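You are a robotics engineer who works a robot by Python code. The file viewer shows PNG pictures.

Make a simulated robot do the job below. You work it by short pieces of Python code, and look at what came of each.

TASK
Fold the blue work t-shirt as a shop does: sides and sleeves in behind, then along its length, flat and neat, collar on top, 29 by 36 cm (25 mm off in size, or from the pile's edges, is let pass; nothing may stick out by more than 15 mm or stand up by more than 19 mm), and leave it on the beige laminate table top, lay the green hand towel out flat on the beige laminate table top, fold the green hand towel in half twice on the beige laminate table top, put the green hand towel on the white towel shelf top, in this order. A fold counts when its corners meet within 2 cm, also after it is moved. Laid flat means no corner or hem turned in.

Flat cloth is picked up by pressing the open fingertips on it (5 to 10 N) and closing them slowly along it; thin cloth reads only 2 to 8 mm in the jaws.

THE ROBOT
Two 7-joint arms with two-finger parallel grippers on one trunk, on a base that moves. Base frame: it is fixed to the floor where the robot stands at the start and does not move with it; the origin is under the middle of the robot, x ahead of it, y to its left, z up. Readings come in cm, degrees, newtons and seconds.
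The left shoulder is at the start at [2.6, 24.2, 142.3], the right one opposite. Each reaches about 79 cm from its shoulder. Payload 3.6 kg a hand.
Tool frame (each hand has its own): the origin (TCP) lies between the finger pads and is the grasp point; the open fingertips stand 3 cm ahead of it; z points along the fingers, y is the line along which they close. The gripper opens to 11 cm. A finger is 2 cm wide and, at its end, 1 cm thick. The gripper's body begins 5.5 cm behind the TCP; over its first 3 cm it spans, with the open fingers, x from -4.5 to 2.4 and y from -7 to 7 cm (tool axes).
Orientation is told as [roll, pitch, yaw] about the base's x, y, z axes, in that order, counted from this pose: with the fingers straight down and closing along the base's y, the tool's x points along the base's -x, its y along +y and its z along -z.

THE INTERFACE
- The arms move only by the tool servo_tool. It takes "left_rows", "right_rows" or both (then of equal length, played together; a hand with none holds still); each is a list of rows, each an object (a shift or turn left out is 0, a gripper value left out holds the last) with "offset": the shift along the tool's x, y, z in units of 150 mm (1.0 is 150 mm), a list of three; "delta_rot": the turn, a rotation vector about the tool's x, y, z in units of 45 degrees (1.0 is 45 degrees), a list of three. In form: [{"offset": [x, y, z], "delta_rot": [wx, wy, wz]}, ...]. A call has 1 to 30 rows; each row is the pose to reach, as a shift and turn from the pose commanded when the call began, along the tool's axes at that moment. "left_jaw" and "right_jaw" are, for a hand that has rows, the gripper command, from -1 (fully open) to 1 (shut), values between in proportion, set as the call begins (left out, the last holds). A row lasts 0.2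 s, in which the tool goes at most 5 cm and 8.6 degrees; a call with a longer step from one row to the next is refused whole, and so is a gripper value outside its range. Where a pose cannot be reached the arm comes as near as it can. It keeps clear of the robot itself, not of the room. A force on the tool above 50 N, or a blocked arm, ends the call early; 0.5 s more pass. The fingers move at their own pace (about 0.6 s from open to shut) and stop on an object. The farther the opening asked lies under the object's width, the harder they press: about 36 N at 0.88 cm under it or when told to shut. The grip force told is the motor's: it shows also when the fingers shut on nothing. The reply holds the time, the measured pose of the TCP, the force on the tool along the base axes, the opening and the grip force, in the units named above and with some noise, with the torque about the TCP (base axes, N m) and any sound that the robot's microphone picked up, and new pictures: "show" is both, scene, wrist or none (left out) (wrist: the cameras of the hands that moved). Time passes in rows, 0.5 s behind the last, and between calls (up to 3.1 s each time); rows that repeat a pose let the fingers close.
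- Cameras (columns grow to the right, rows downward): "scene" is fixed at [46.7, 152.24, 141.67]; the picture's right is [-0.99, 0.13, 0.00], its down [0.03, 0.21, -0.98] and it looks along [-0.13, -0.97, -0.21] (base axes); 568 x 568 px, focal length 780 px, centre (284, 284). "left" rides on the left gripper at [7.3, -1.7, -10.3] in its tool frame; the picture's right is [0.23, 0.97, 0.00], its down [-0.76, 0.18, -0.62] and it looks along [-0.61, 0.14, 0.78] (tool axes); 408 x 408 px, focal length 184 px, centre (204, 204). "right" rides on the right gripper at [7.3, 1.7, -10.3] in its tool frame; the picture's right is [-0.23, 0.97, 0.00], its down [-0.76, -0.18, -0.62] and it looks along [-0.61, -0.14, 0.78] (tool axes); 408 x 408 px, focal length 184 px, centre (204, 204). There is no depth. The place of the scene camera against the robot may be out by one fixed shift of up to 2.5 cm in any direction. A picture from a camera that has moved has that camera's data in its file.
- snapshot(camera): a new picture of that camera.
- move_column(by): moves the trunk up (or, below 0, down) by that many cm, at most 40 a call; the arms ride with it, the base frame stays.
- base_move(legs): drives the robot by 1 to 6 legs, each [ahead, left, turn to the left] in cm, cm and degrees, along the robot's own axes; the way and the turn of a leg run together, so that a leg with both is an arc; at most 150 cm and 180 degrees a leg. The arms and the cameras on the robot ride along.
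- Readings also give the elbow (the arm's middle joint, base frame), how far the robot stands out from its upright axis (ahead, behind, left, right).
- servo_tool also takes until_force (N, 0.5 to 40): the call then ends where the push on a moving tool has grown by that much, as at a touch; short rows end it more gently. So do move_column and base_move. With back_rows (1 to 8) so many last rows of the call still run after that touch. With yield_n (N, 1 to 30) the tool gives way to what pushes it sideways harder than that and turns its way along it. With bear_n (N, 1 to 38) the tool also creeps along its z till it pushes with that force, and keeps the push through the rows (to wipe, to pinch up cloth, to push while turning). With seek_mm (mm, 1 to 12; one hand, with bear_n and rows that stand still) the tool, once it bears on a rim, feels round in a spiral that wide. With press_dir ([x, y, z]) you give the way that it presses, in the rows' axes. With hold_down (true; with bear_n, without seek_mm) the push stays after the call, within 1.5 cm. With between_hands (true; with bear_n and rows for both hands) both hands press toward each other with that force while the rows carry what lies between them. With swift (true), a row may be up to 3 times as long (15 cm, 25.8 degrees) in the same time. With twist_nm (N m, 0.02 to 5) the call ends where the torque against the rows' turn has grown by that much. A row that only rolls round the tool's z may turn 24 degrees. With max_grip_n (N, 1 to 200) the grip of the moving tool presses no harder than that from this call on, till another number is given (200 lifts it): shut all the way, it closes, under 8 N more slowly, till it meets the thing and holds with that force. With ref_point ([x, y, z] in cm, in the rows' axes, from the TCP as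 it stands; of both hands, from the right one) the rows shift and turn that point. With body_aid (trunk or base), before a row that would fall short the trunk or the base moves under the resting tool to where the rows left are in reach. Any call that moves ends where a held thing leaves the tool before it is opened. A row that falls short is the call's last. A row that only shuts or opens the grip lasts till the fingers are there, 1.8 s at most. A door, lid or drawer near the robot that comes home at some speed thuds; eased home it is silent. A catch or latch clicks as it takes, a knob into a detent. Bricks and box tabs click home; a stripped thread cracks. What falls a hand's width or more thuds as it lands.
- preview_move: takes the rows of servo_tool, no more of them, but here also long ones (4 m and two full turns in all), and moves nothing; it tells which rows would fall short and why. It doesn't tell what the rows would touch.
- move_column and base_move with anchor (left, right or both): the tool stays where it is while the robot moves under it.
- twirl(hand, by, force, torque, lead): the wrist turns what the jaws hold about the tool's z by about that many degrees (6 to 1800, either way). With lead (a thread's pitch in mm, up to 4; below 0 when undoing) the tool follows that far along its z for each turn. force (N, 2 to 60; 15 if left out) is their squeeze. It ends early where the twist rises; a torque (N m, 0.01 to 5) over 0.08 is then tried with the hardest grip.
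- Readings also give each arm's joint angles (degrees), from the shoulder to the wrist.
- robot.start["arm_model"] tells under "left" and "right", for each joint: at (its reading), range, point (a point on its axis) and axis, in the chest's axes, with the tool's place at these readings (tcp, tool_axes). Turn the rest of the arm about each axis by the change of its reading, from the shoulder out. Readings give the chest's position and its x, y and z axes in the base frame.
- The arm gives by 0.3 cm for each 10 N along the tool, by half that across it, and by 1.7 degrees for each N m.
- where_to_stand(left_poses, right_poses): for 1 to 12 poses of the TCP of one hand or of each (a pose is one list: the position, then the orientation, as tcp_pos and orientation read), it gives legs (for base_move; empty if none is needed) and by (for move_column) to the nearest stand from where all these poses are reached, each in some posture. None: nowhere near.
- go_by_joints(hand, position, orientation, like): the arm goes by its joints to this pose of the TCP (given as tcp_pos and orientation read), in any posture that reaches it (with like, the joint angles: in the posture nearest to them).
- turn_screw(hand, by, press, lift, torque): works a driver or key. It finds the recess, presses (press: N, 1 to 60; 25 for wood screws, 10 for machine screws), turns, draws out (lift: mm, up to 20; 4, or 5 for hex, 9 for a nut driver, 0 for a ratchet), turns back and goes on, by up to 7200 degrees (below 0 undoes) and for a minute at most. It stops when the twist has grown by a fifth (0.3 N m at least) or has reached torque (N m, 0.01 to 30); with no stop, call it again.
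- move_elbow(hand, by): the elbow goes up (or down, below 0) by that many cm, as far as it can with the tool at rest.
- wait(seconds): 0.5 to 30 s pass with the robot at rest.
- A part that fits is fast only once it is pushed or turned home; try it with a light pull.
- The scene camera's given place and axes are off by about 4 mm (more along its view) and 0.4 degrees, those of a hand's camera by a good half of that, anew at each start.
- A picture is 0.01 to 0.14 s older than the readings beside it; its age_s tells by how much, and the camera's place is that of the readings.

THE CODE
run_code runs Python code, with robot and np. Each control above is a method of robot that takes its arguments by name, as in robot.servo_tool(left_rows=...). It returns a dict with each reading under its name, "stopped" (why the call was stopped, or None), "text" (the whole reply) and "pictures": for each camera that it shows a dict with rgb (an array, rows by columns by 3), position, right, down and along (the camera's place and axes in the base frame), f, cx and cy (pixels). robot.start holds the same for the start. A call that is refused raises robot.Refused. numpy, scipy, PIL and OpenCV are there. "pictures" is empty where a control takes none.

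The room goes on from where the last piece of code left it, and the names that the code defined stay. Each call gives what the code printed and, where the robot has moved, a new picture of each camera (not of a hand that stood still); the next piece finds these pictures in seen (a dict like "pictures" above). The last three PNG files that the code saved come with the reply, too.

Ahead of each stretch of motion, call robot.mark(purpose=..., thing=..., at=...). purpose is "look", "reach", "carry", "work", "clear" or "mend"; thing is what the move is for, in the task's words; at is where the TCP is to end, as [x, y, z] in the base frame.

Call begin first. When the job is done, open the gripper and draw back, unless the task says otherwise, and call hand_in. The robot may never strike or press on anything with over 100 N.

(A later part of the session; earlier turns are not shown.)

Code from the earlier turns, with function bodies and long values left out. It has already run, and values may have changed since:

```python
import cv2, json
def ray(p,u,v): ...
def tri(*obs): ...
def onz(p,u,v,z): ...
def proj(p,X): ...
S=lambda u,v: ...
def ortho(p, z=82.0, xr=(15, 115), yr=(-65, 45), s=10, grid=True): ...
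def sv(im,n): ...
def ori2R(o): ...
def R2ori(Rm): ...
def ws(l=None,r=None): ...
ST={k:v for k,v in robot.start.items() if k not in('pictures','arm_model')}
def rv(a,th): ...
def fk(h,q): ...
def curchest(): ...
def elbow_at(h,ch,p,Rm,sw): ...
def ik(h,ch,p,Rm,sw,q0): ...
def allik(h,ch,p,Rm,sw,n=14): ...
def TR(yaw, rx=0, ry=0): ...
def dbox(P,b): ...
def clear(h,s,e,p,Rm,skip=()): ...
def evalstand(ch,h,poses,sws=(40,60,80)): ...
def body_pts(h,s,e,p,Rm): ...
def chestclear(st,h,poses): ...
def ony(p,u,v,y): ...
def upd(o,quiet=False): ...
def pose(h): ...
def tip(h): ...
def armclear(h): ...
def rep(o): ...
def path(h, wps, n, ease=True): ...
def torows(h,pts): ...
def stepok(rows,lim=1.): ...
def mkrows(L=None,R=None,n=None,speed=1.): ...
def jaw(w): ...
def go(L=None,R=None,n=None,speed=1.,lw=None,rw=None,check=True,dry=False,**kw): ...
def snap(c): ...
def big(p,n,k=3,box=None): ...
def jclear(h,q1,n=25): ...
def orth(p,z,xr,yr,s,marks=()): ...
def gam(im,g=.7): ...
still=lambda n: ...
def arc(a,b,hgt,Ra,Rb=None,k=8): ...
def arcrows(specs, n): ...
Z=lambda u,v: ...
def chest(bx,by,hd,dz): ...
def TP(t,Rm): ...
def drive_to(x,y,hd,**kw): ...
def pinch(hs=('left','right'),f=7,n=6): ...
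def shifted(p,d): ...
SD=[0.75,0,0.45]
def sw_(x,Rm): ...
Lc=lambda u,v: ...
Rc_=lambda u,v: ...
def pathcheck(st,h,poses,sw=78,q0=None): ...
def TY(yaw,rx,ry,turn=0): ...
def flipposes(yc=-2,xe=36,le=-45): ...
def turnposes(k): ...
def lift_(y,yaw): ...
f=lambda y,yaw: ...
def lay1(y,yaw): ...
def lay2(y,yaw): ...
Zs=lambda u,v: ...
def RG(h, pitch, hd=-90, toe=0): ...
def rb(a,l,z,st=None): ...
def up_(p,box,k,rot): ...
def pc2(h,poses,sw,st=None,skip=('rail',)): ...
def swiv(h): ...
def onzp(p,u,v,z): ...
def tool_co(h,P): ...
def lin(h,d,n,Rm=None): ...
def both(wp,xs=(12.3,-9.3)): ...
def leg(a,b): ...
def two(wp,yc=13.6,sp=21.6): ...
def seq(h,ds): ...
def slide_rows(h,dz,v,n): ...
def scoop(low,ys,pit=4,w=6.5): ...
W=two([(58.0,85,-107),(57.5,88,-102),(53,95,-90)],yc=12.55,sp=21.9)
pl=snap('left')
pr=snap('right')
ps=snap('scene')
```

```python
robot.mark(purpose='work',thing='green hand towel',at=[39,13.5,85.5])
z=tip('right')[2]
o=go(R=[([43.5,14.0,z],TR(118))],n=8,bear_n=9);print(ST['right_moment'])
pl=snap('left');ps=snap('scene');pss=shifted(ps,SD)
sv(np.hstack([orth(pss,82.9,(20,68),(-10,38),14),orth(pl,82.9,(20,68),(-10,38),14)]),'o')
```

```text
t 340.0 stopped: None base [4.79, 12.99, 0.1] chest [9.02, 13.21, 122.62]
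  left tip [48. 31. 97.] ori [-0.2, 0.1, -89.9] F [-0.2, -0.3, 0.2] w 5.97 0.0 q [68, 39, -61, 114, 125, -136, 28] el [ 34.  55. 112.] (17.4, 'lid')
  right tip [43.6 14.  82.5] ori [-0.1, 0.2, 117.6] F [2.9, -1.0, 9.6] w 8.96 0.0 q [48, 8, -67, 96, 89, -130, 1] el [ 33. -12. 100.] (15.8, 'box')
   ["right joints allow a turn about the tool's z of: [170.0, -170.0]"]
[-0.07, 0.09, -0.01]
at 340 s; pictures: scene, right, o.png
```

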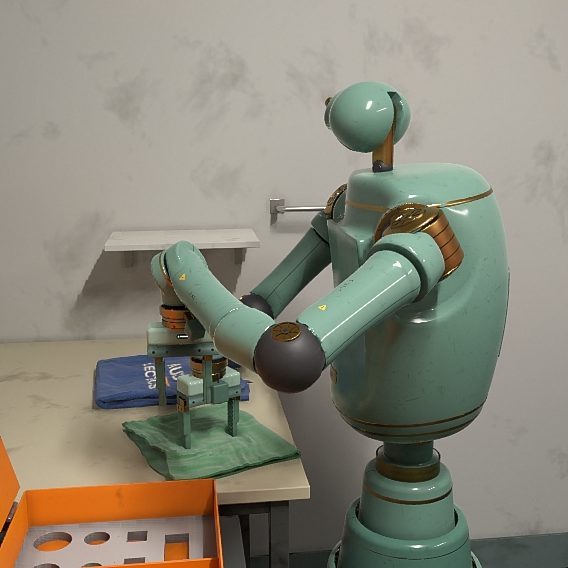

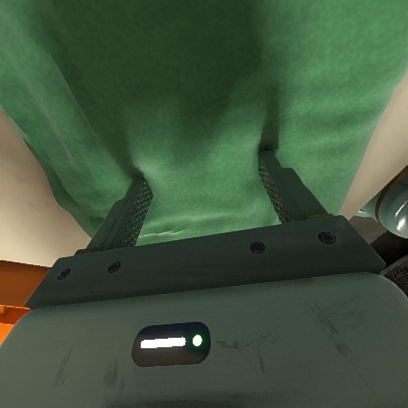

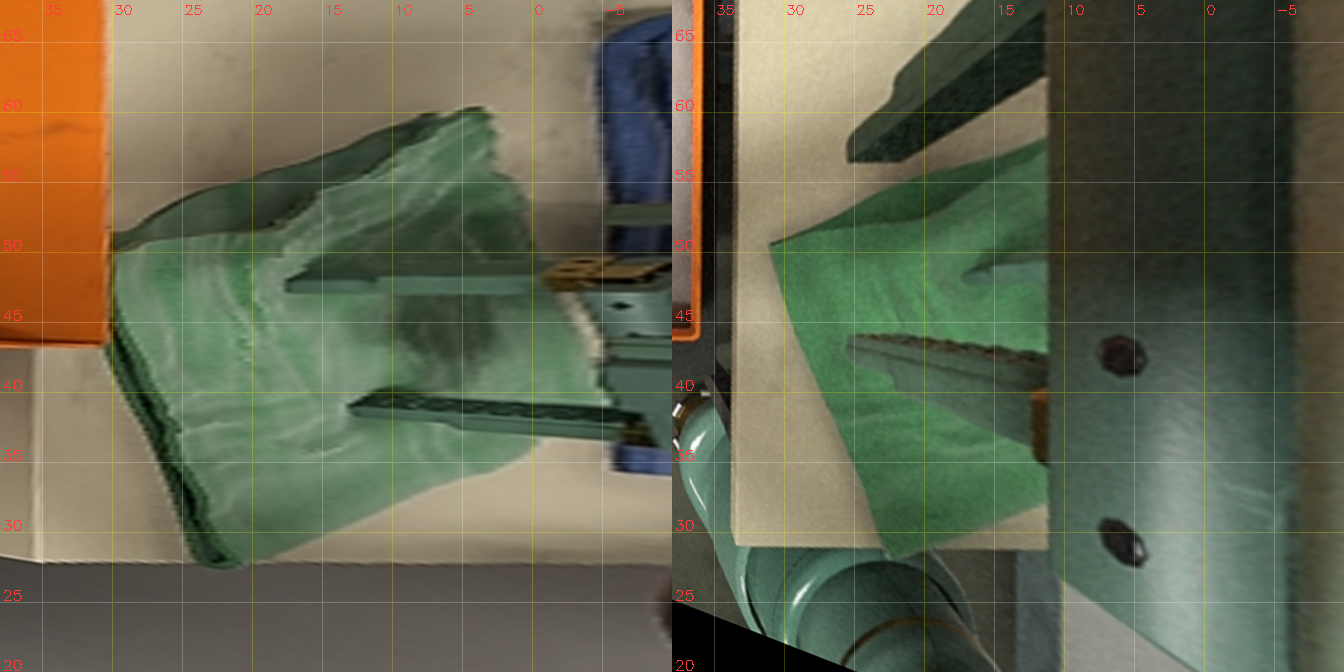

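```python
big(ps,'s',6,(110,385,320,495));sv(up_(pl,(90,110,300,240),5,0),'l')
```

```text
at 340 s; pictures: s.png, l.png
```

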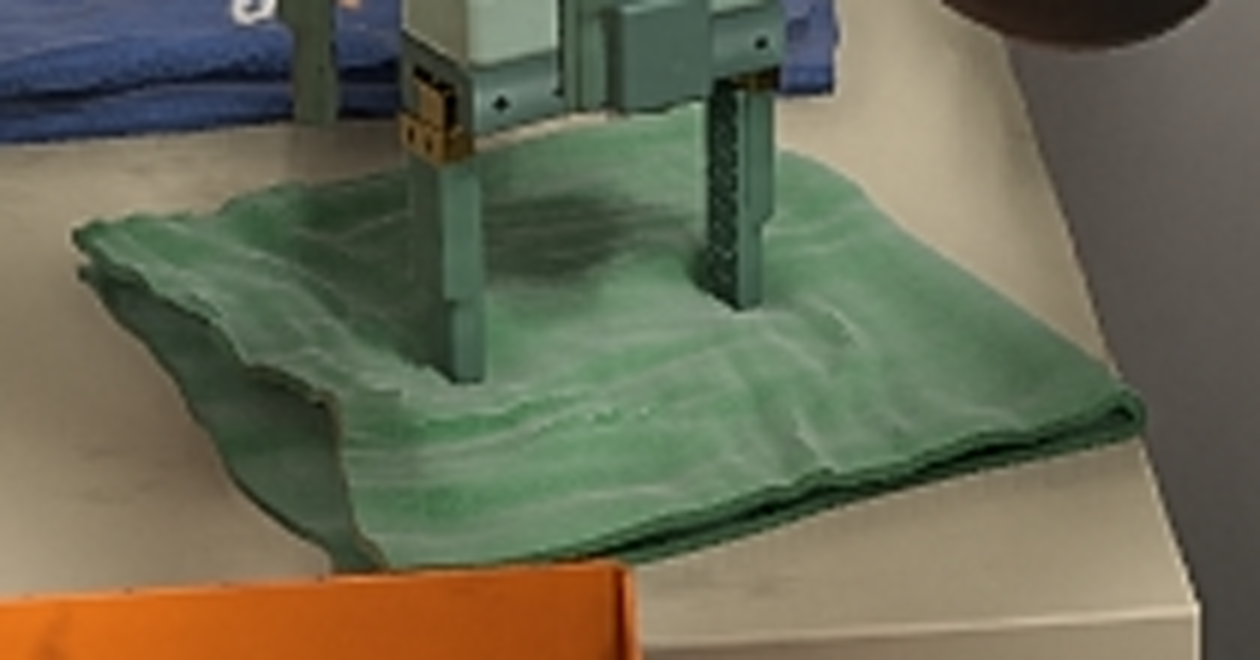

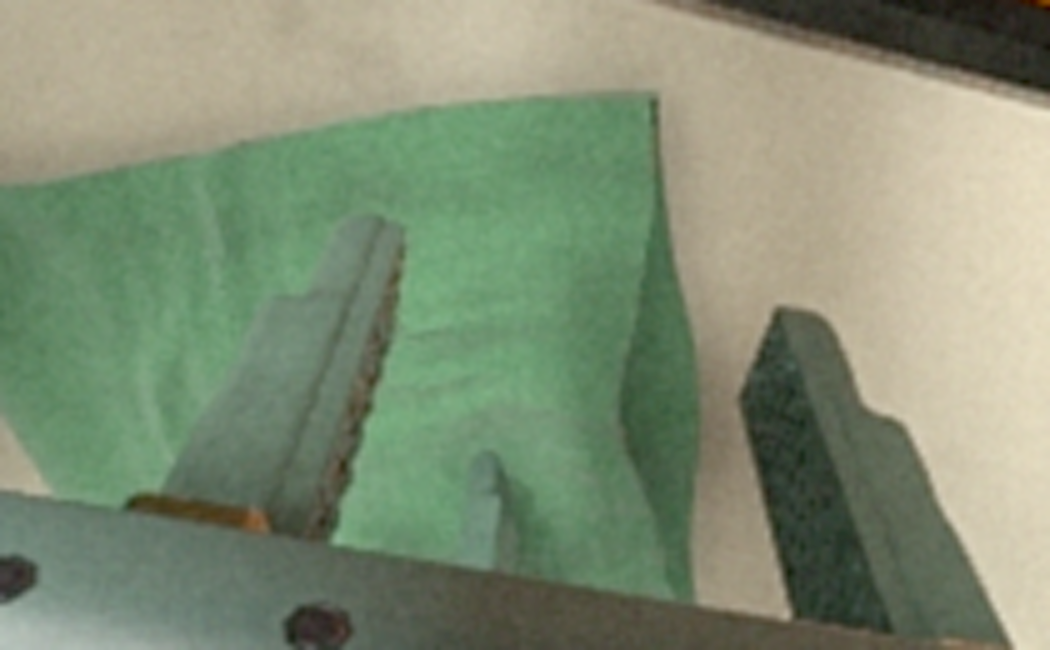

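```python
o=go(R=[([42.8,14.6,z],TR(138)),([42,14.4,z],TR(160))],n=10,bear_n=9);print(ST['right_moment'])
pl=snap('left');ps=snap('scene');pss=shifted(ps,SD)
big(ps,'s',6,(110,385,330,500))
sv(np.hstack([orth(pss,82.9,(20,68),(-10,38),14),orth(pl,82.9,(20,68),(-10,38),14)]),'o')
```

```text
t 342.4 stopped: None base [4.79, 12.99, 0.1] chest [9.0, 13.22, 122.63]
  left tip [48. 31. 97.] ori [-0.2, 0.1, -89.9] F [-0.1, -0.1, 0.3] w 5.97 0.1 q [68, 39, -61, 114, 125, -136, 28] el [ 34.  55. 112.] (17.4, 'lid')
  right tip [41.9 14.5 82.5] ori [0.1, 0.1, 159.9] F [0.5, 0.6, 9.6] w 8.96 0.1 q [49, 8, -70, 98, 90, -130, -37] el [ 33. -13. 100.] (13.8, 'box')
   ["right joints allow a turn about the tool's z of: [210.0, -130.0]"]
[0.04, 0.05, -0.15]
at 342 s; pictures: scene, right, s.png, o.png
```

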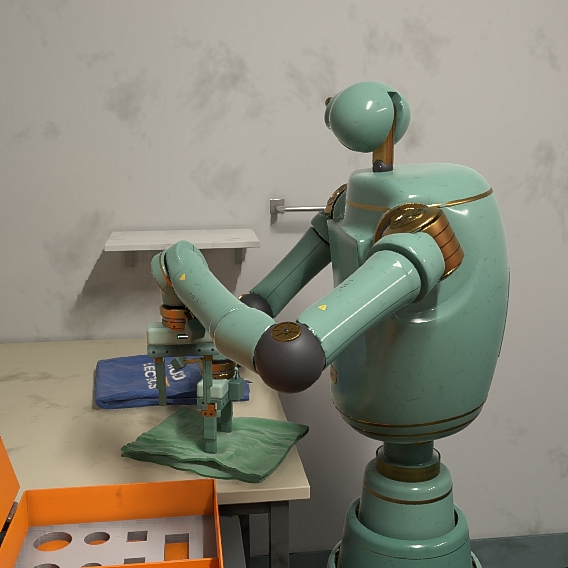

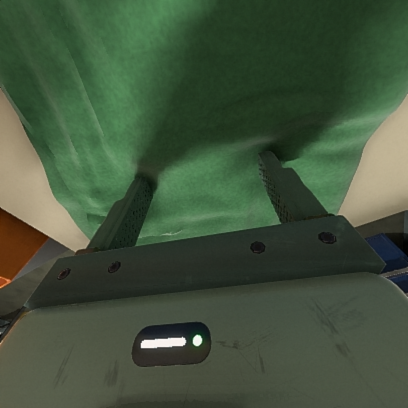

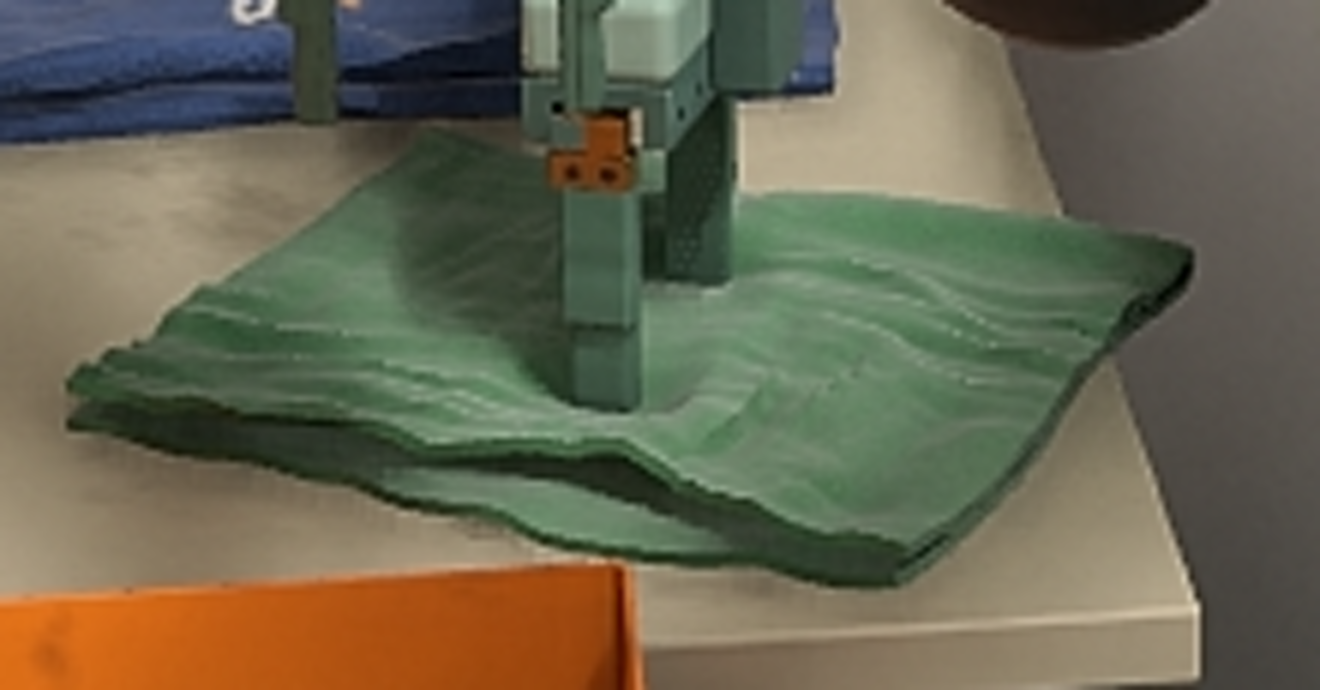

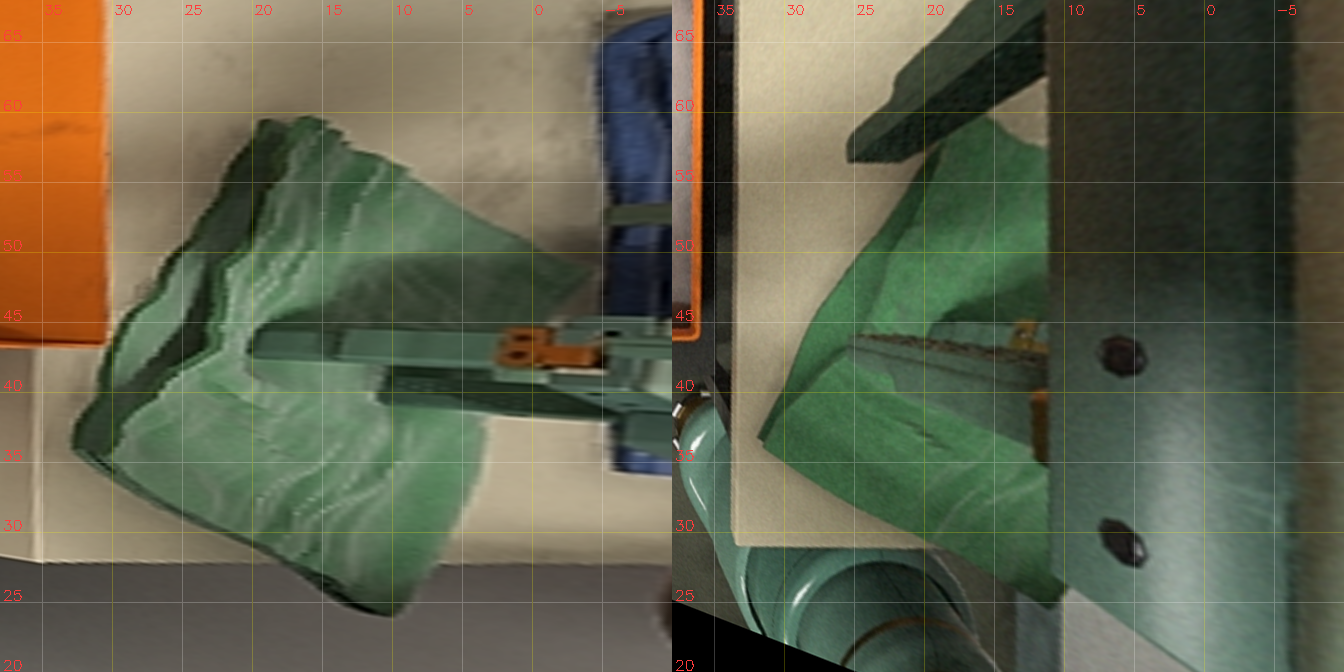

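```python
o=go(R=[([40.5,13.8,z],TR(176)),([38.3,13.2,z],TR(189))],n=8,bear_n=9)
o=go(R=[([38.3,13.2,z],TR(180))],n=3,bear_n=8);print(ST['right_moment'])
pl=snap('left');ps=snap('scene');pss=shifted(ps,SD)
big(ps,'s',6,(130,385,340,500))
sv(np.hstack([orth(pss,82.9,(15,63),(-10,38),14),orth(pl,82.9,(15,63),(-10,38),14)]),'o')
```

```text
t 344.4 stopped: None base [4.79, 12.99, 0.1] chest [9.01, 13.22, 122.62]
  left tip [48. 31. 97.] ori [-0.2, 0.1, -89.9] F [-0.2, 0.1, 0.2] w 5.97 0.0 q [68, 39, -61, 114, 125, -136, 28] el [ 34.  55. 112.] (17.4, 'lid')
  right tip [38.4 13.2 82.5] ori [-0.5, 0.3, -170.8] F [2.7, 1.0, 9.1] w 8.96 0.1 q [48, 12, -74, 107, 91, -130, -61] el [ 32. -15. 100.] (16.1, 'box')
   ["right joints allow a turn about the tool's z of: [230.0, -110.0]"]
t 345.7 stopped: None base [4.78, 12.99, 0.1] chest [9.0, 13.22, 122.62]
  left tip [48. 31. 97.] ori [-0.2, 0.1, -89.9] F [-0.3, -0.1, 0.1] w 5.97 0.1 q [68, 39, -61, 114, 125, -136, 28] el [ 34.  55. 112.] (17.4, 'lid')
  right tip [38.2 13.2 82.6] ori [0.2, -0.2, -179.6] F [-0.3, -0.4, 7.2] w 8.99 0.0 q [49, 12, -75, 107, 93, -130, -51] el [ 32. -15. 100.] (15.6, 'box')
   ["right joints allow a turn about the tool's z of: [220.0, -120.0]"]
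[0.04, 0.02, 0.12]
at 346 s; pictures: scene, right, s.png, o.png
```

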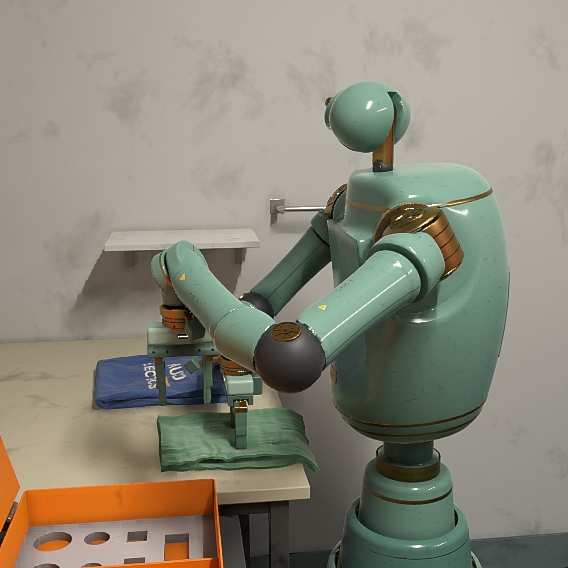

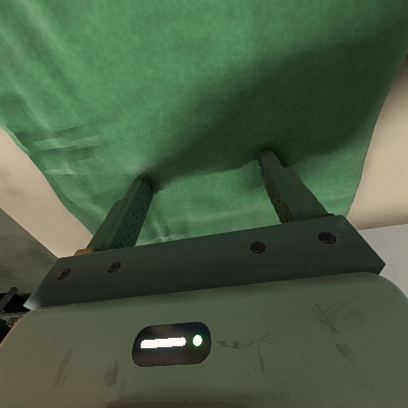

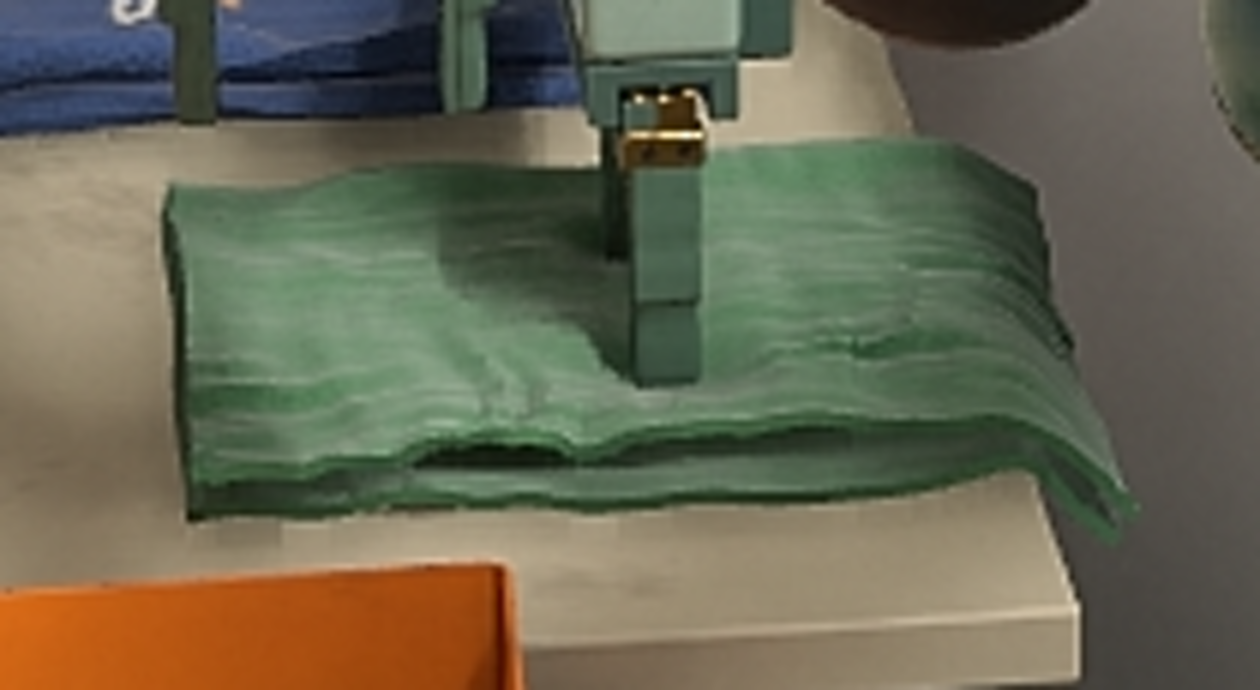

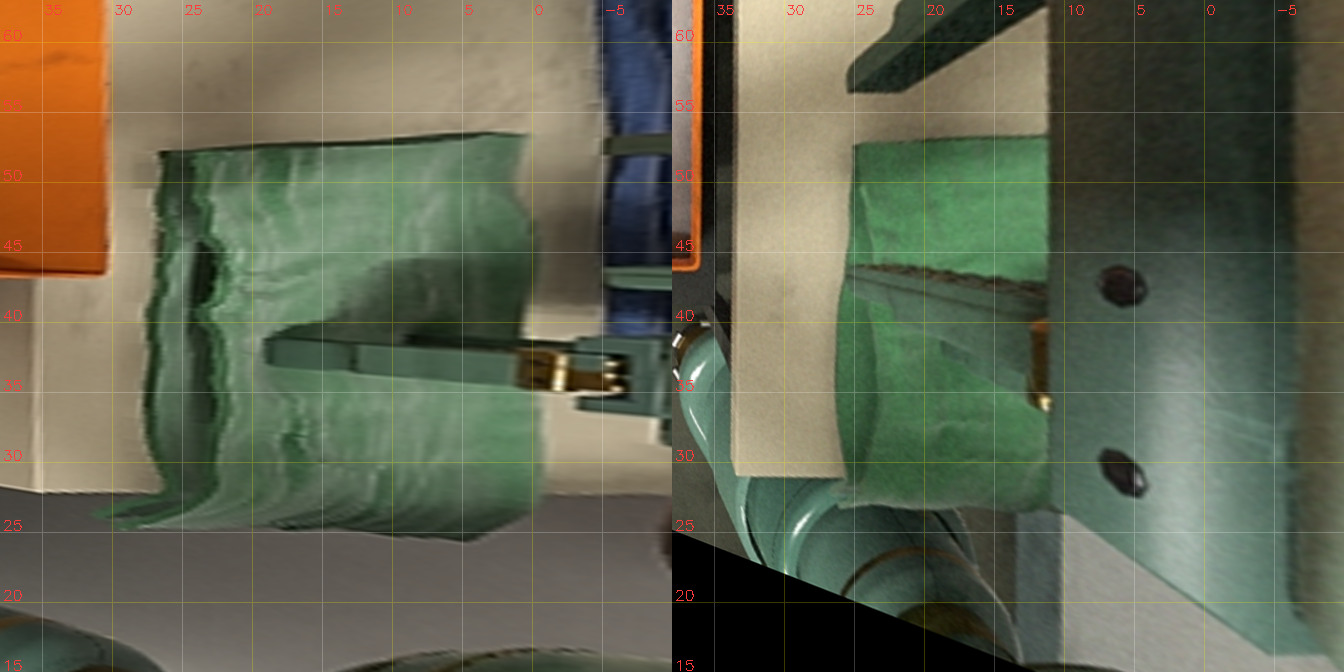

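```python
robot.mark(purpose='reach',thing='green hand towel',at=[24.2,22.3,81.5])
o=go(L=[([46,23.5,93],RG('left',-65,0))],R=[([38.3,13.2,86],TR(180)),([41,10,90],TR(150,0,-5)),([46,4,93],RG('right',-65,0))],n=17)
o=drive_to(-20,13.2,0)
o=go(L=[([19,22.5,86],RG('left',-28,0)),([21,22.3,81.8],RG('left',0,0))],R=[([19,4.3,86],RG('right',-28,0)),([21,4.3,81.8],RG('right',0,0))],n=11,lw=6.5,rw=6.5)
pl=snap('left');pr=snap('right');ps=snap('scene');pss=shifted(ps,SD)
sv(np.hstack([up_(pl,(130,80,290,240),4,0),up_(pr,(120,80,280,240),4,0)]),'c');big(ps,'s',6,(140,385,360,510))
```

```text
t 349.7 stopped: None base [4.79, 12.99, 0.1] chest [9.05, 13.2, 122.62]
  left tip [46.  23.4 93. ] ori [25.2, -0.4, -89.9] F [-0.3, -0.2, 0.4] w 5.97 0.0 q [53, 30, -66, 130, 85, -137, 40] el [ 32.  51. 104.] (16.0, 'box')
  right tip [46.   3.9 92.7] ori [-24.7, 0.0, 89.5] F [0.4, 0.1, 0.3] w 8.99 0.0 q [61, 30, -75, 129, 86, -131, 43] el [ 35. -24. 107.] (9.4, 'shelf')
   ["left joints allow a turn about the tool's z of: [210.0, -140.0]", "right joints allow a turn about the tool's z of: [130.0, -210.0]"]
t 351.6 stopped: None base [-20.11, 13.42, 0.6] chest [-16.05, 13.32, 122.62]
  left tip [20.9 23.7 92.9] ori [25.1, -0.4, -89.7] F [0.0, -0.1, 0.2] w 5.97 0.1 q [53, 30, -66, 130, 85, -137, 39] el [  7.  51. 104.] (28.3, 'box')
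  right tip [20.9  4.1 92.6] ori [-24.6, 0.1, 89.6] F [0.6, -0.1, 0.4] w 8.99 0.1 q [61, 30, -75, 129, 86, -131, 43] el [  9. -24. 107.] (18.5, 'shelf')
t 354.2 stopped: None base [-20.13, 13.42, 0.6] chest [-16.2, 13.31, 122.66]
  left tip [20.8 22.3 81.8] ori [90.0, -0.2, -90.1] F [0.3, -0.2, 0.5] w 6.48 0.1 q [38, 23, -108, 94, -22, -118, 65] el [ 0. 47. 96.] (31.6, 'box')
  right tip [20.8  4.4 81.9] ori [-90.4, -0.3, 89.9] F [0.0, 0.1, 0.3] w 6.48 0.0 q [42, 22, -114, 94, -14, -125, 72] el [  2. -20.  97.] (25.5, 'rail')
   ["left joints allow a turn about the tool's z of: [290.0, -130.0]", "right joints allow a turn about the tool's z of: [130.0, -290.0]"]
at 354 s; pictures: scene, right, left, c.png, s.png
```

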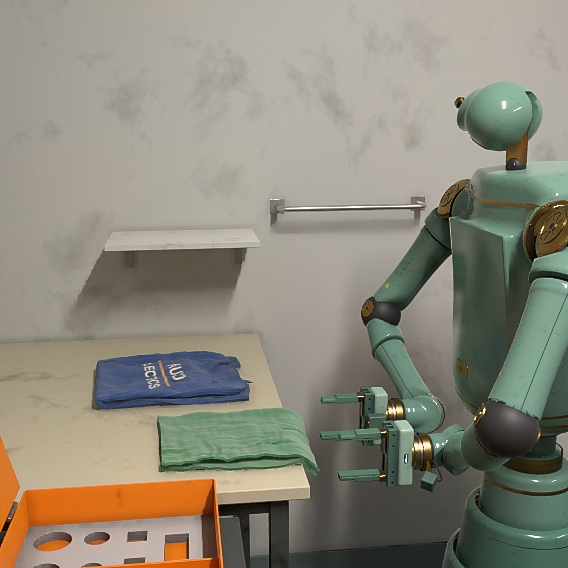

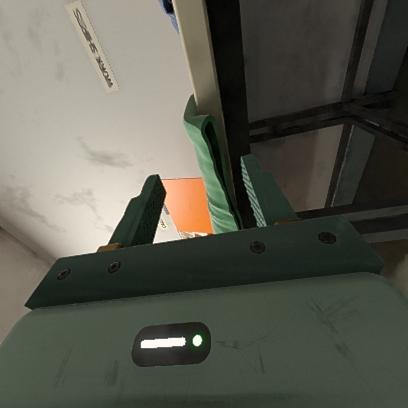

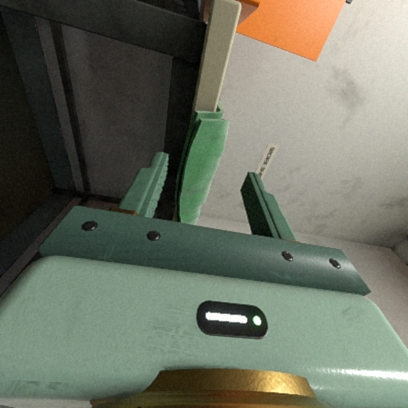

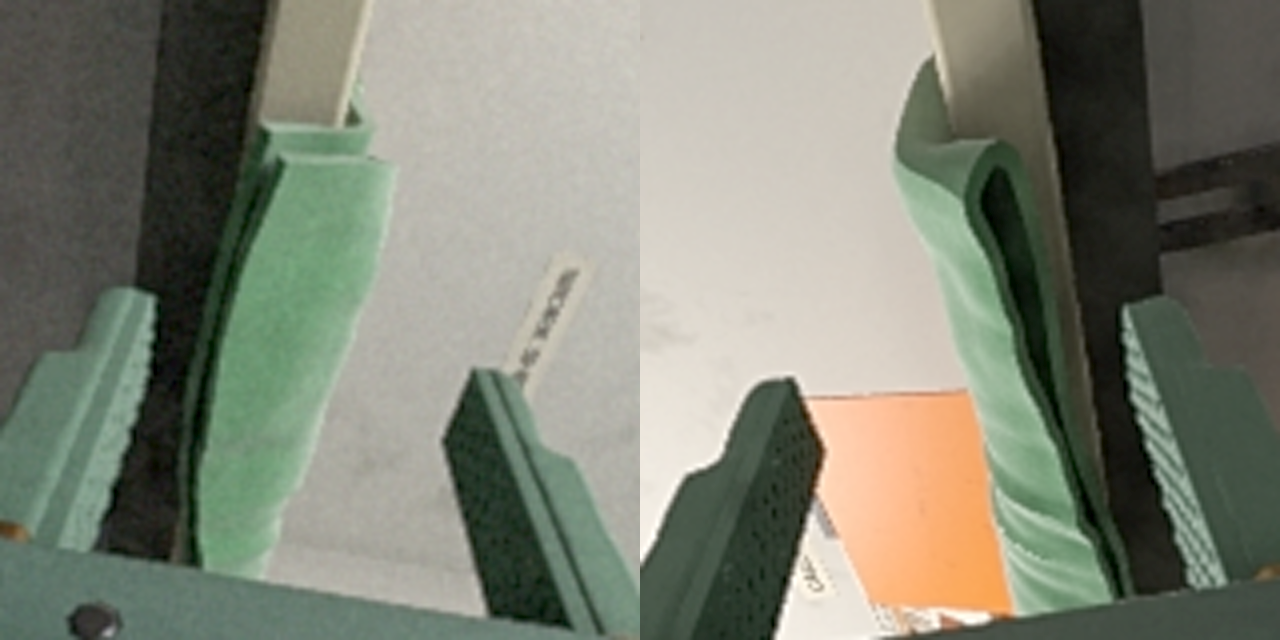

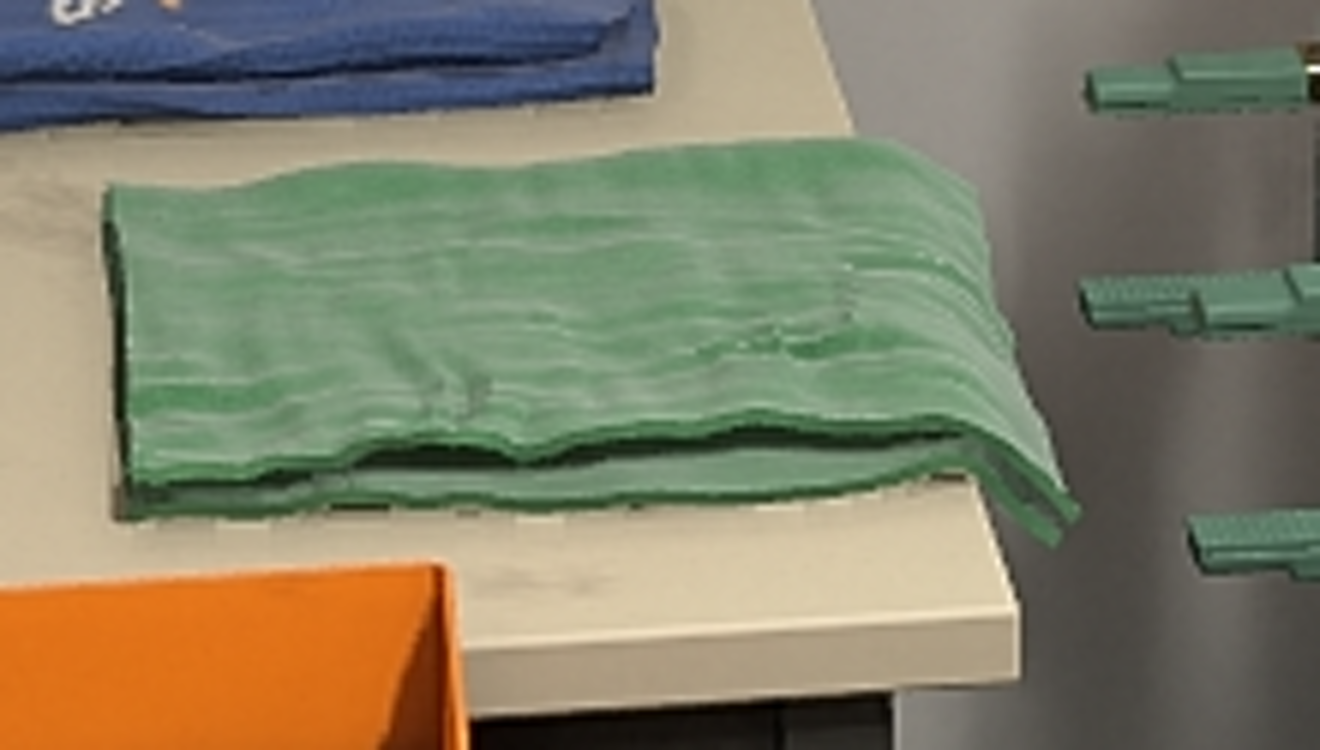

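```python
print('L bottom',tri((pss,140+1052/6,385+545/6),(pl,130+262/4,80+125/4)))
print('L top',tri((pss,140+1078/6,385+515/6),(pl,130+280/4,80+158/4)))
print('R fold',tri((pss,140+975/6,385+192/6),(pr,120+(998-640)/4,80+140/4)))
for u,v in[(1035,215),(1052,300),(1075,420)]: print([ony(pr,120+(u-640)/4,80+v/4,y) for y in(2,3,4.3,6,8)])
for u,v in[(235,200),(205,300),(183,420)]: print([ony(pl,130+u/4,80+v/4,y) for y in(24,22.3,20,18)])
```

```text
L bottom (array([25.3, 25.8, 80.2]), [0.04, 0.04])
L top (array([24.5, 25.4, 80.7]), [0.06, 0.06])
R fold (array([23.7,  0.6, 80.8]), [0.31, 0.31])
[array([22.6,  2. , 80.1]), array([25.6,  3. , 80.1]), array([29.6,  4.3, 80.1]), array([34.8,  6. , 80.1]), array([40.9,  8. , 80.2])]
[array([18.4,  2. , 80. ]), array([20.7,  3. , 80. ]), array([23.6,  4.3, 80.1]), array([27.4,  6. , 80.1]), array([31.8,  8. , 80.1])]
[array([15.,  2., 80.]), array([16.5,  3. , 80. ]), array([18.5,  4.3, 80. ]), array([21.1,  6. , 80. ]), array([24.1,  8. , 80. ])]
[array([25.6, 24. , 79.9]), array([31. , 22.3, 79.8]), array([38.4, 20. , 79.8]), array([44.8, 18. , 79.7])]
[array([19.8, 24. , 79.8]), array([23.6, 22.3, 79.7]), array([28.6, 20. , 79.5]), array([32.9, 18. , 79.4])]
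[array([16. , 24. , 79.8]), array([18.6, 22.3, 79.8]), array([22. , 20. , 79.6]), array([25. , 18. , 79.6])]
at 354 s; pictures: none, as the robot has not moved
```

```python
YL,YR=22.3,4.1
o=go(L=[([27.15,YL,82.0],RG('left',2,0))],R=[([27.1,YR,82.0],RG('right',2,0))],n=4)
xs=[27.15,27.1,27.0,26.85,26.65,26.5,26.4,26.3,26.3,26.3,26.3,26.3];zs=np.linspace(82.05,82.9,12)
o=upd(robot.servo_tool(**{h+'_rows':torows(h,[(np.array([x+dx,y,z]),RG(h,2,0)) for x,z in zip(xs,zs)]) for h,y,dx in(('left',YL,0.05),('right',YR,-.2))},left_jaw=1,right_jaw=1,max_grip_n=20))
pl=snap('left');pr=snap('right');ps=snap('scene');pss=shifted(ps,SD)
sv(np.hstack([up_(pl,(150,90,270,240),5,0),up_(pr,(140,90,260,240),5,0)]),'c');big(ps,'s',6,(140,385,360,510))
```

```text
t 355.5 stopped: None base [-20.13, 13.42, 0.6] chest [-16.18, 13.31, 122.65]
  left tip [27.2 22.4 82. ] ori [92.0, 0.0, -90.1] F [0.0, -0.3, 0.3] w 6.48 0.1 q [44, 20, -108, 86, -21, -111, 66] el [ 3. 46. 98.] (25.6, 'box')
  right tip [27.2  4.  81.9] ori [-91.6, 0.2, 90.1] F [-0.1, 0.2, 0.5] w 6.48 0.1 q [49, 20, -115, 86, -12, -116, 72] el [  5. -19.  99.] (26.5, 'rail')
   ["left joints allow a turn about the tool's z of: [280.0, -130.0]", "right joints allow a turn about the tool's z of: [130.0, -280.0]"]
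t 358.3 stopped: None base [-20.13, 13.42, 0.6] chest [-16.18, 13.31, 122.65]
  left tip [26.3 22.3 82.9] ori [92.0, 0.0, -89.7] F [-0.1, -0.2, 0.2] w 0.51 32.0 q [44, 21, -107, 89, -21, -112, 65] el [ 3. 46. 98.] (26.4, 'box')
  right tip [26.1  4.1 82.9] ori [-91.9, 0.0, 90.1] F [0.2, 0.3, 0.3] w 0.51 32.1 q [48, 21, -114, 90, -13, -119, 71] el [  5. -19.  99.] (25.9, 'rail')
   ["left joints allow a turn about the tool's z of: [280.0, -130.0]", "right joints allow a turn about the tool's z of: [130.0, -280.0]"]
at 358 s; pictures: scene, right, left, c.png, s.png
```

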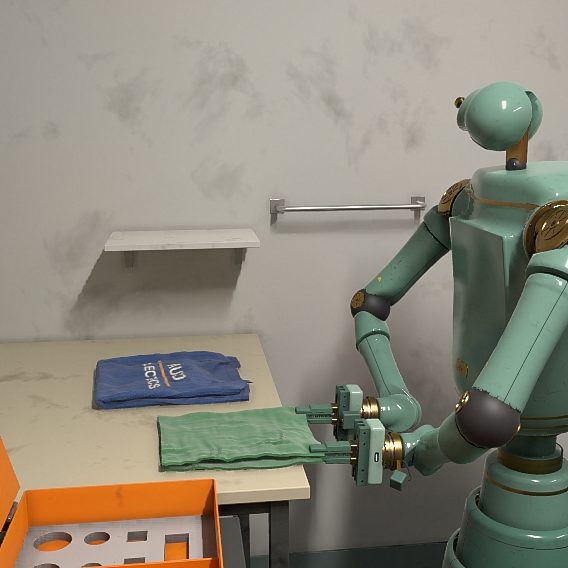

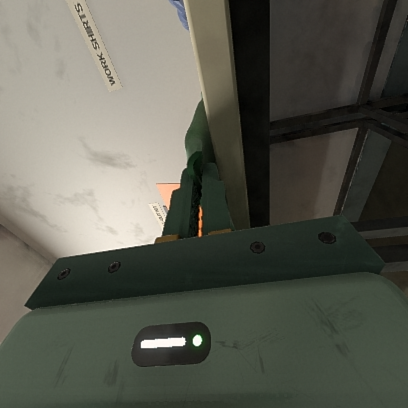

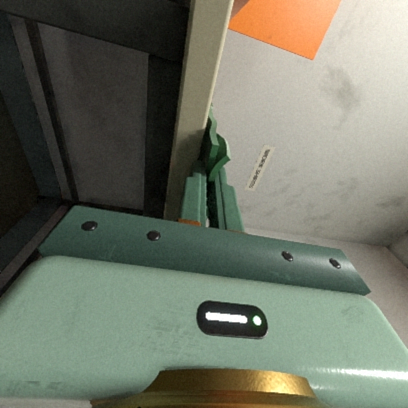

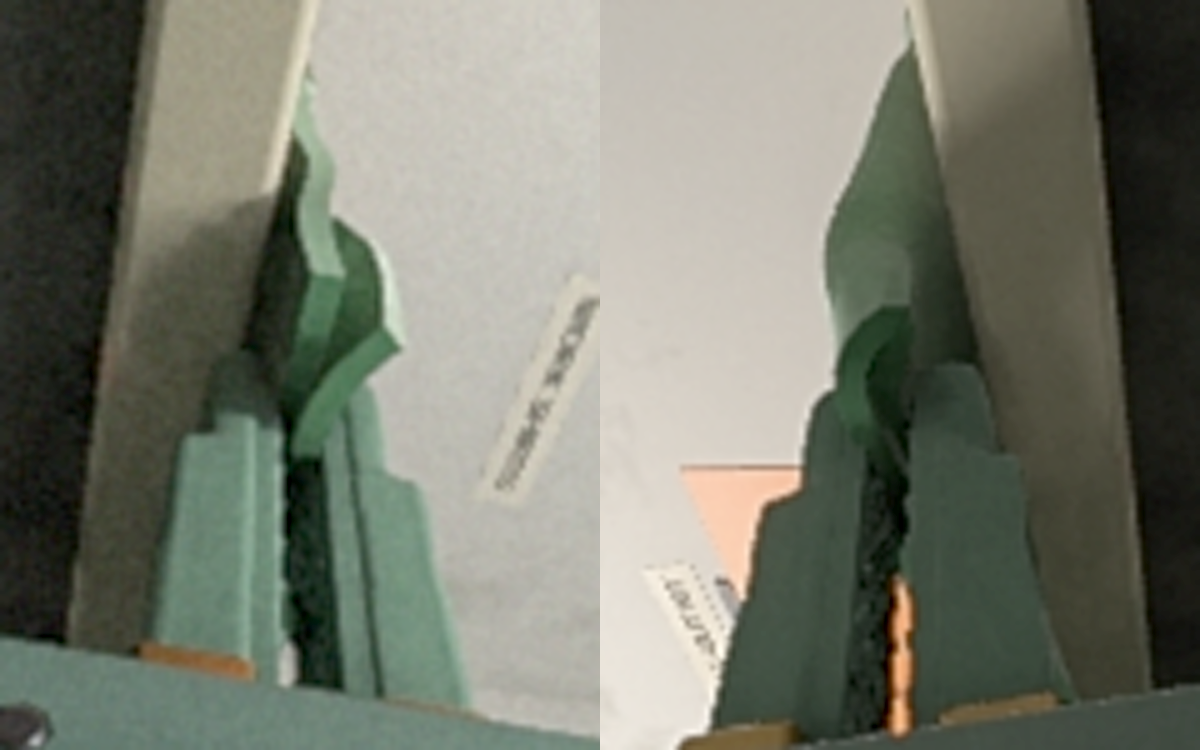

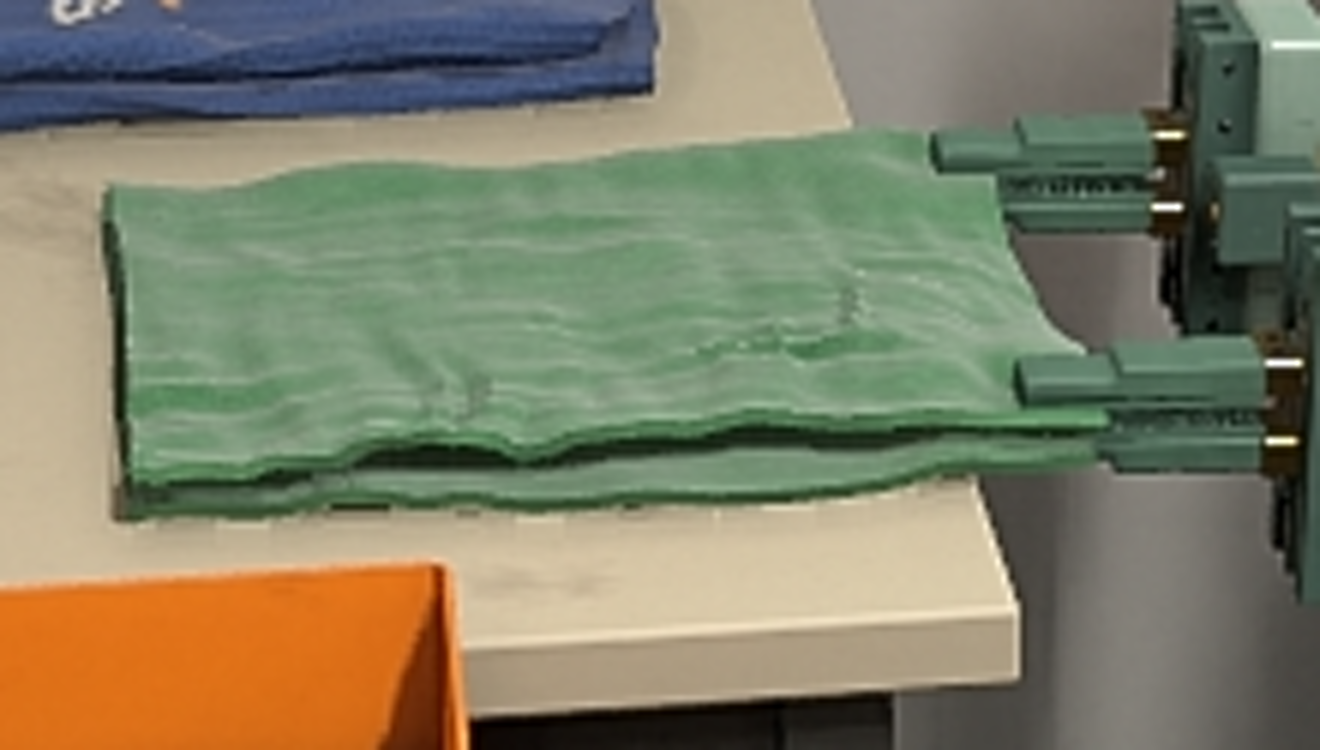

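```python
robot.mark(purpose='work',thing='green hand towel',at=[46,22.3,88])
W=two([(24.8,86,-15),(24,90.7,-52)],yc=13.2,sp=18.3)
o=go(**W,n=10)
ps0=snap('scene')
if o['stopped'] is None: o=drive_to(-5.3,13.4,0.6)
pl=snap('left');pr=snap('right');ps=snap('scene');pss=shifted(ps,SD)
sv(np.vstack([cv2.resize(p['rgb'][370:500,140:380],None,fx=4,fy=4,interpolation=cv2.INTER_CUBIC) for p in(ps0,ps)]),'s')
```

```text
t 360.7 stopped: None base [-20.13, 13.42, 0.6] chest [-16.17, 13.29, 122.61]
  left tip [24.  22.3 90.7] ori [38.1, 0.3, -90.2] F [-0.2, -0.3, -0.1] w 0.54 22.3 q [54, 30, -77, 126, 58, -122, 32] el [  7.  51. 104.] (27.1, 'box')
  right tip [24.   4.1 90.7] ori [-38.1, -0.1, 89.9] F [0.1, 0.5, 0.2] w 0.51 21.0 q [64, 32, -88, 127, 60, -117, 40] el [ 10. -25. 107.] (17.9, 'shelf')
   ["left joints allow a turn about the tool's z of: [250.0, -190.0]", "right joints allow a turn about the tool's z of: [200.0, -250.0]"]
t 363.3 stopped: None base [-4.91, 13.2, 0.0] chest [-0.87, 13.21, 122.62]
  left tip [39.3 22.2 90.7] ori [38.2, 0.3, -90.3] F [0.0, -0.6, 0.0] w 0.54 22.7 q [54, 30, -77, 126, 57, -122, 32] el [ 22.  50. 104.] (18.0, 'box')
  right tip [39.3  3.9 90.7] ori [-38.2, -0.1, 89.8] F [0.0, 0.3, 0.2] w 0.51 21.1 q [64, 32, -88, 127, 60, -117, 40] el [ 25. -25. 107.] (8.8, 'shelf')
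at 363 s; pictures: scene, right, left, s.png
```

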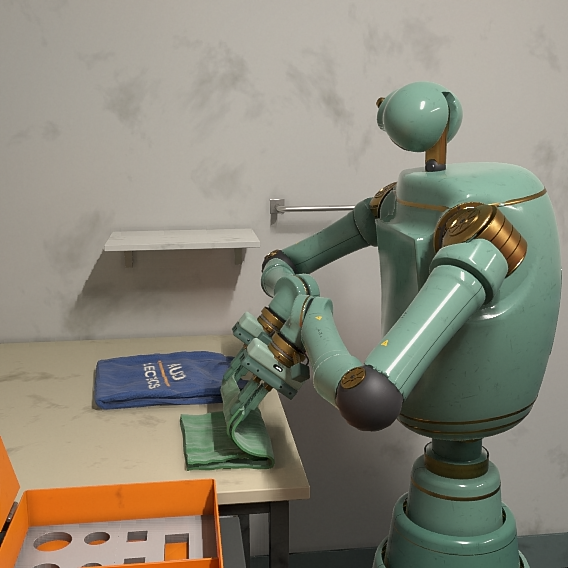

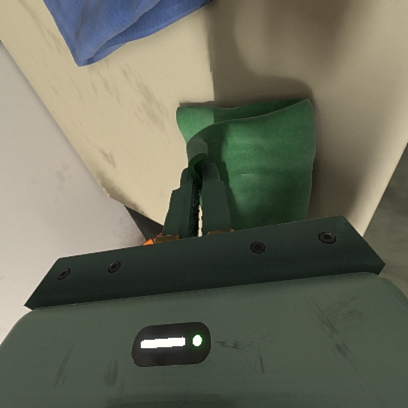

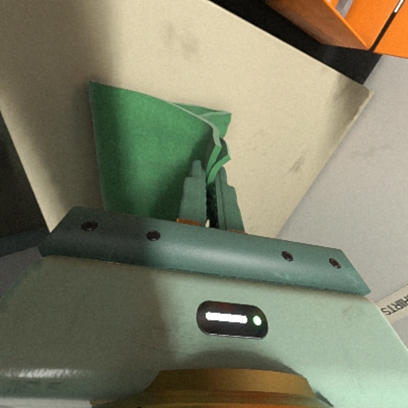

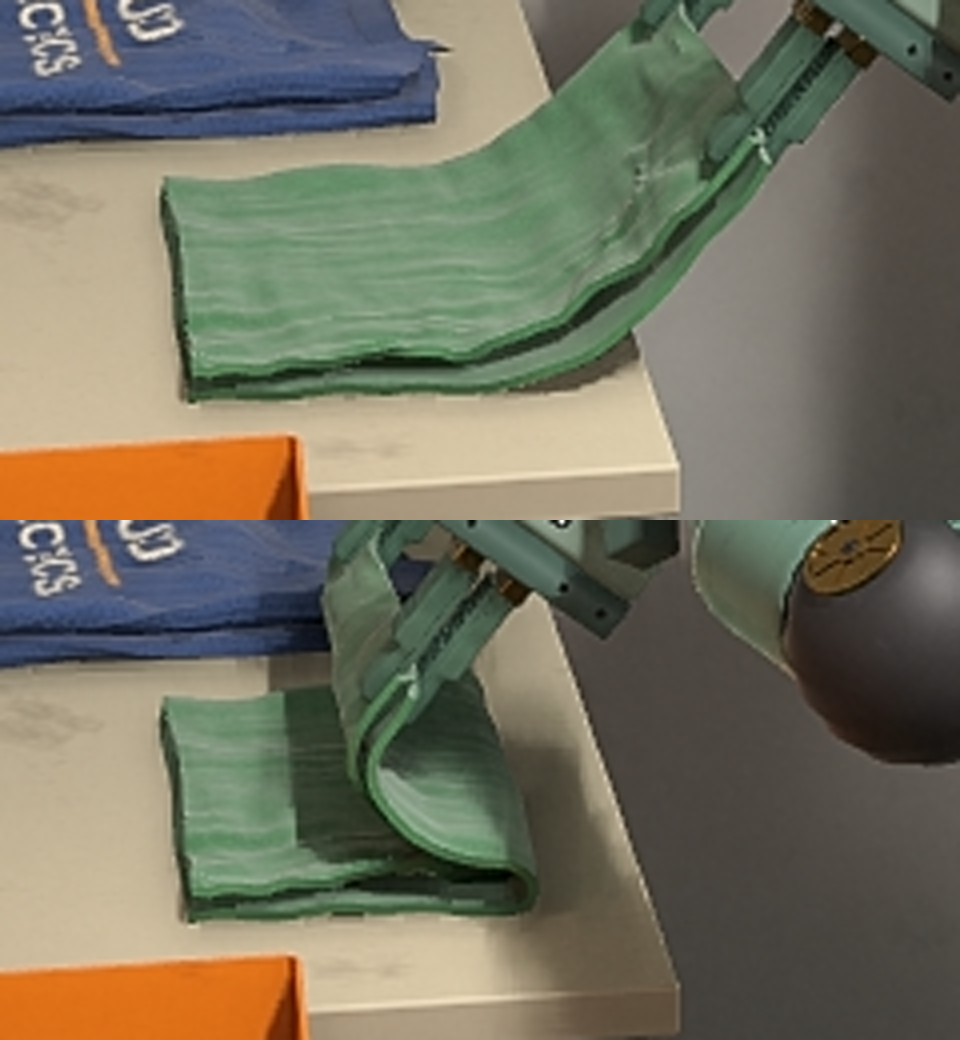

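```python
W=two([(42,89,-78),(44.7,86.2,-104)],yc=13.2,sp=18.3)
o=go(**W,n=11)
pl=snap('left');pr=snap('right');ps=snap('scene');pss=shifted(ps,SD)
big(ps,'s',8,(160,385,300,485))
sv(np.hstack([orth(pl,82.9,(30,54),(15,31),34),orth(pr,82.9,(30,54),(-5,11),34)]),'o')
```

```text
t 366.0 stopped: None base [-4.92, 13.2, 0.0] chest [-0.84, 13.21, 122.62]
  left tip [44.7 22.3 86.2] ori [-13.9, -0.1, -89.9] F [-0.6, -1.4, 0.3] w 0.54 22.4 q [68, 13, -68, 67, 113, -126, 3] el [ 29.  42. 108.] (13.3, 'box')
  right tip [44.8  4.1 86.2] ori [13.9, -0.2, 90.0] F [-0.1, 1.5, 0.4] w 0.51 21.2 q [73, 15, -78, 67, 117, -117, 0] el [ 30. -16. 111.] (16.8, 'shelf')
   ["left joints allow a turn about the tool's z of: [190.0, -180.0]", "right joints allow a turn about the tool's z of: [200.0, -180.0]"]
at 366 s; pictures: scene, right, left, s.png, o.png
```

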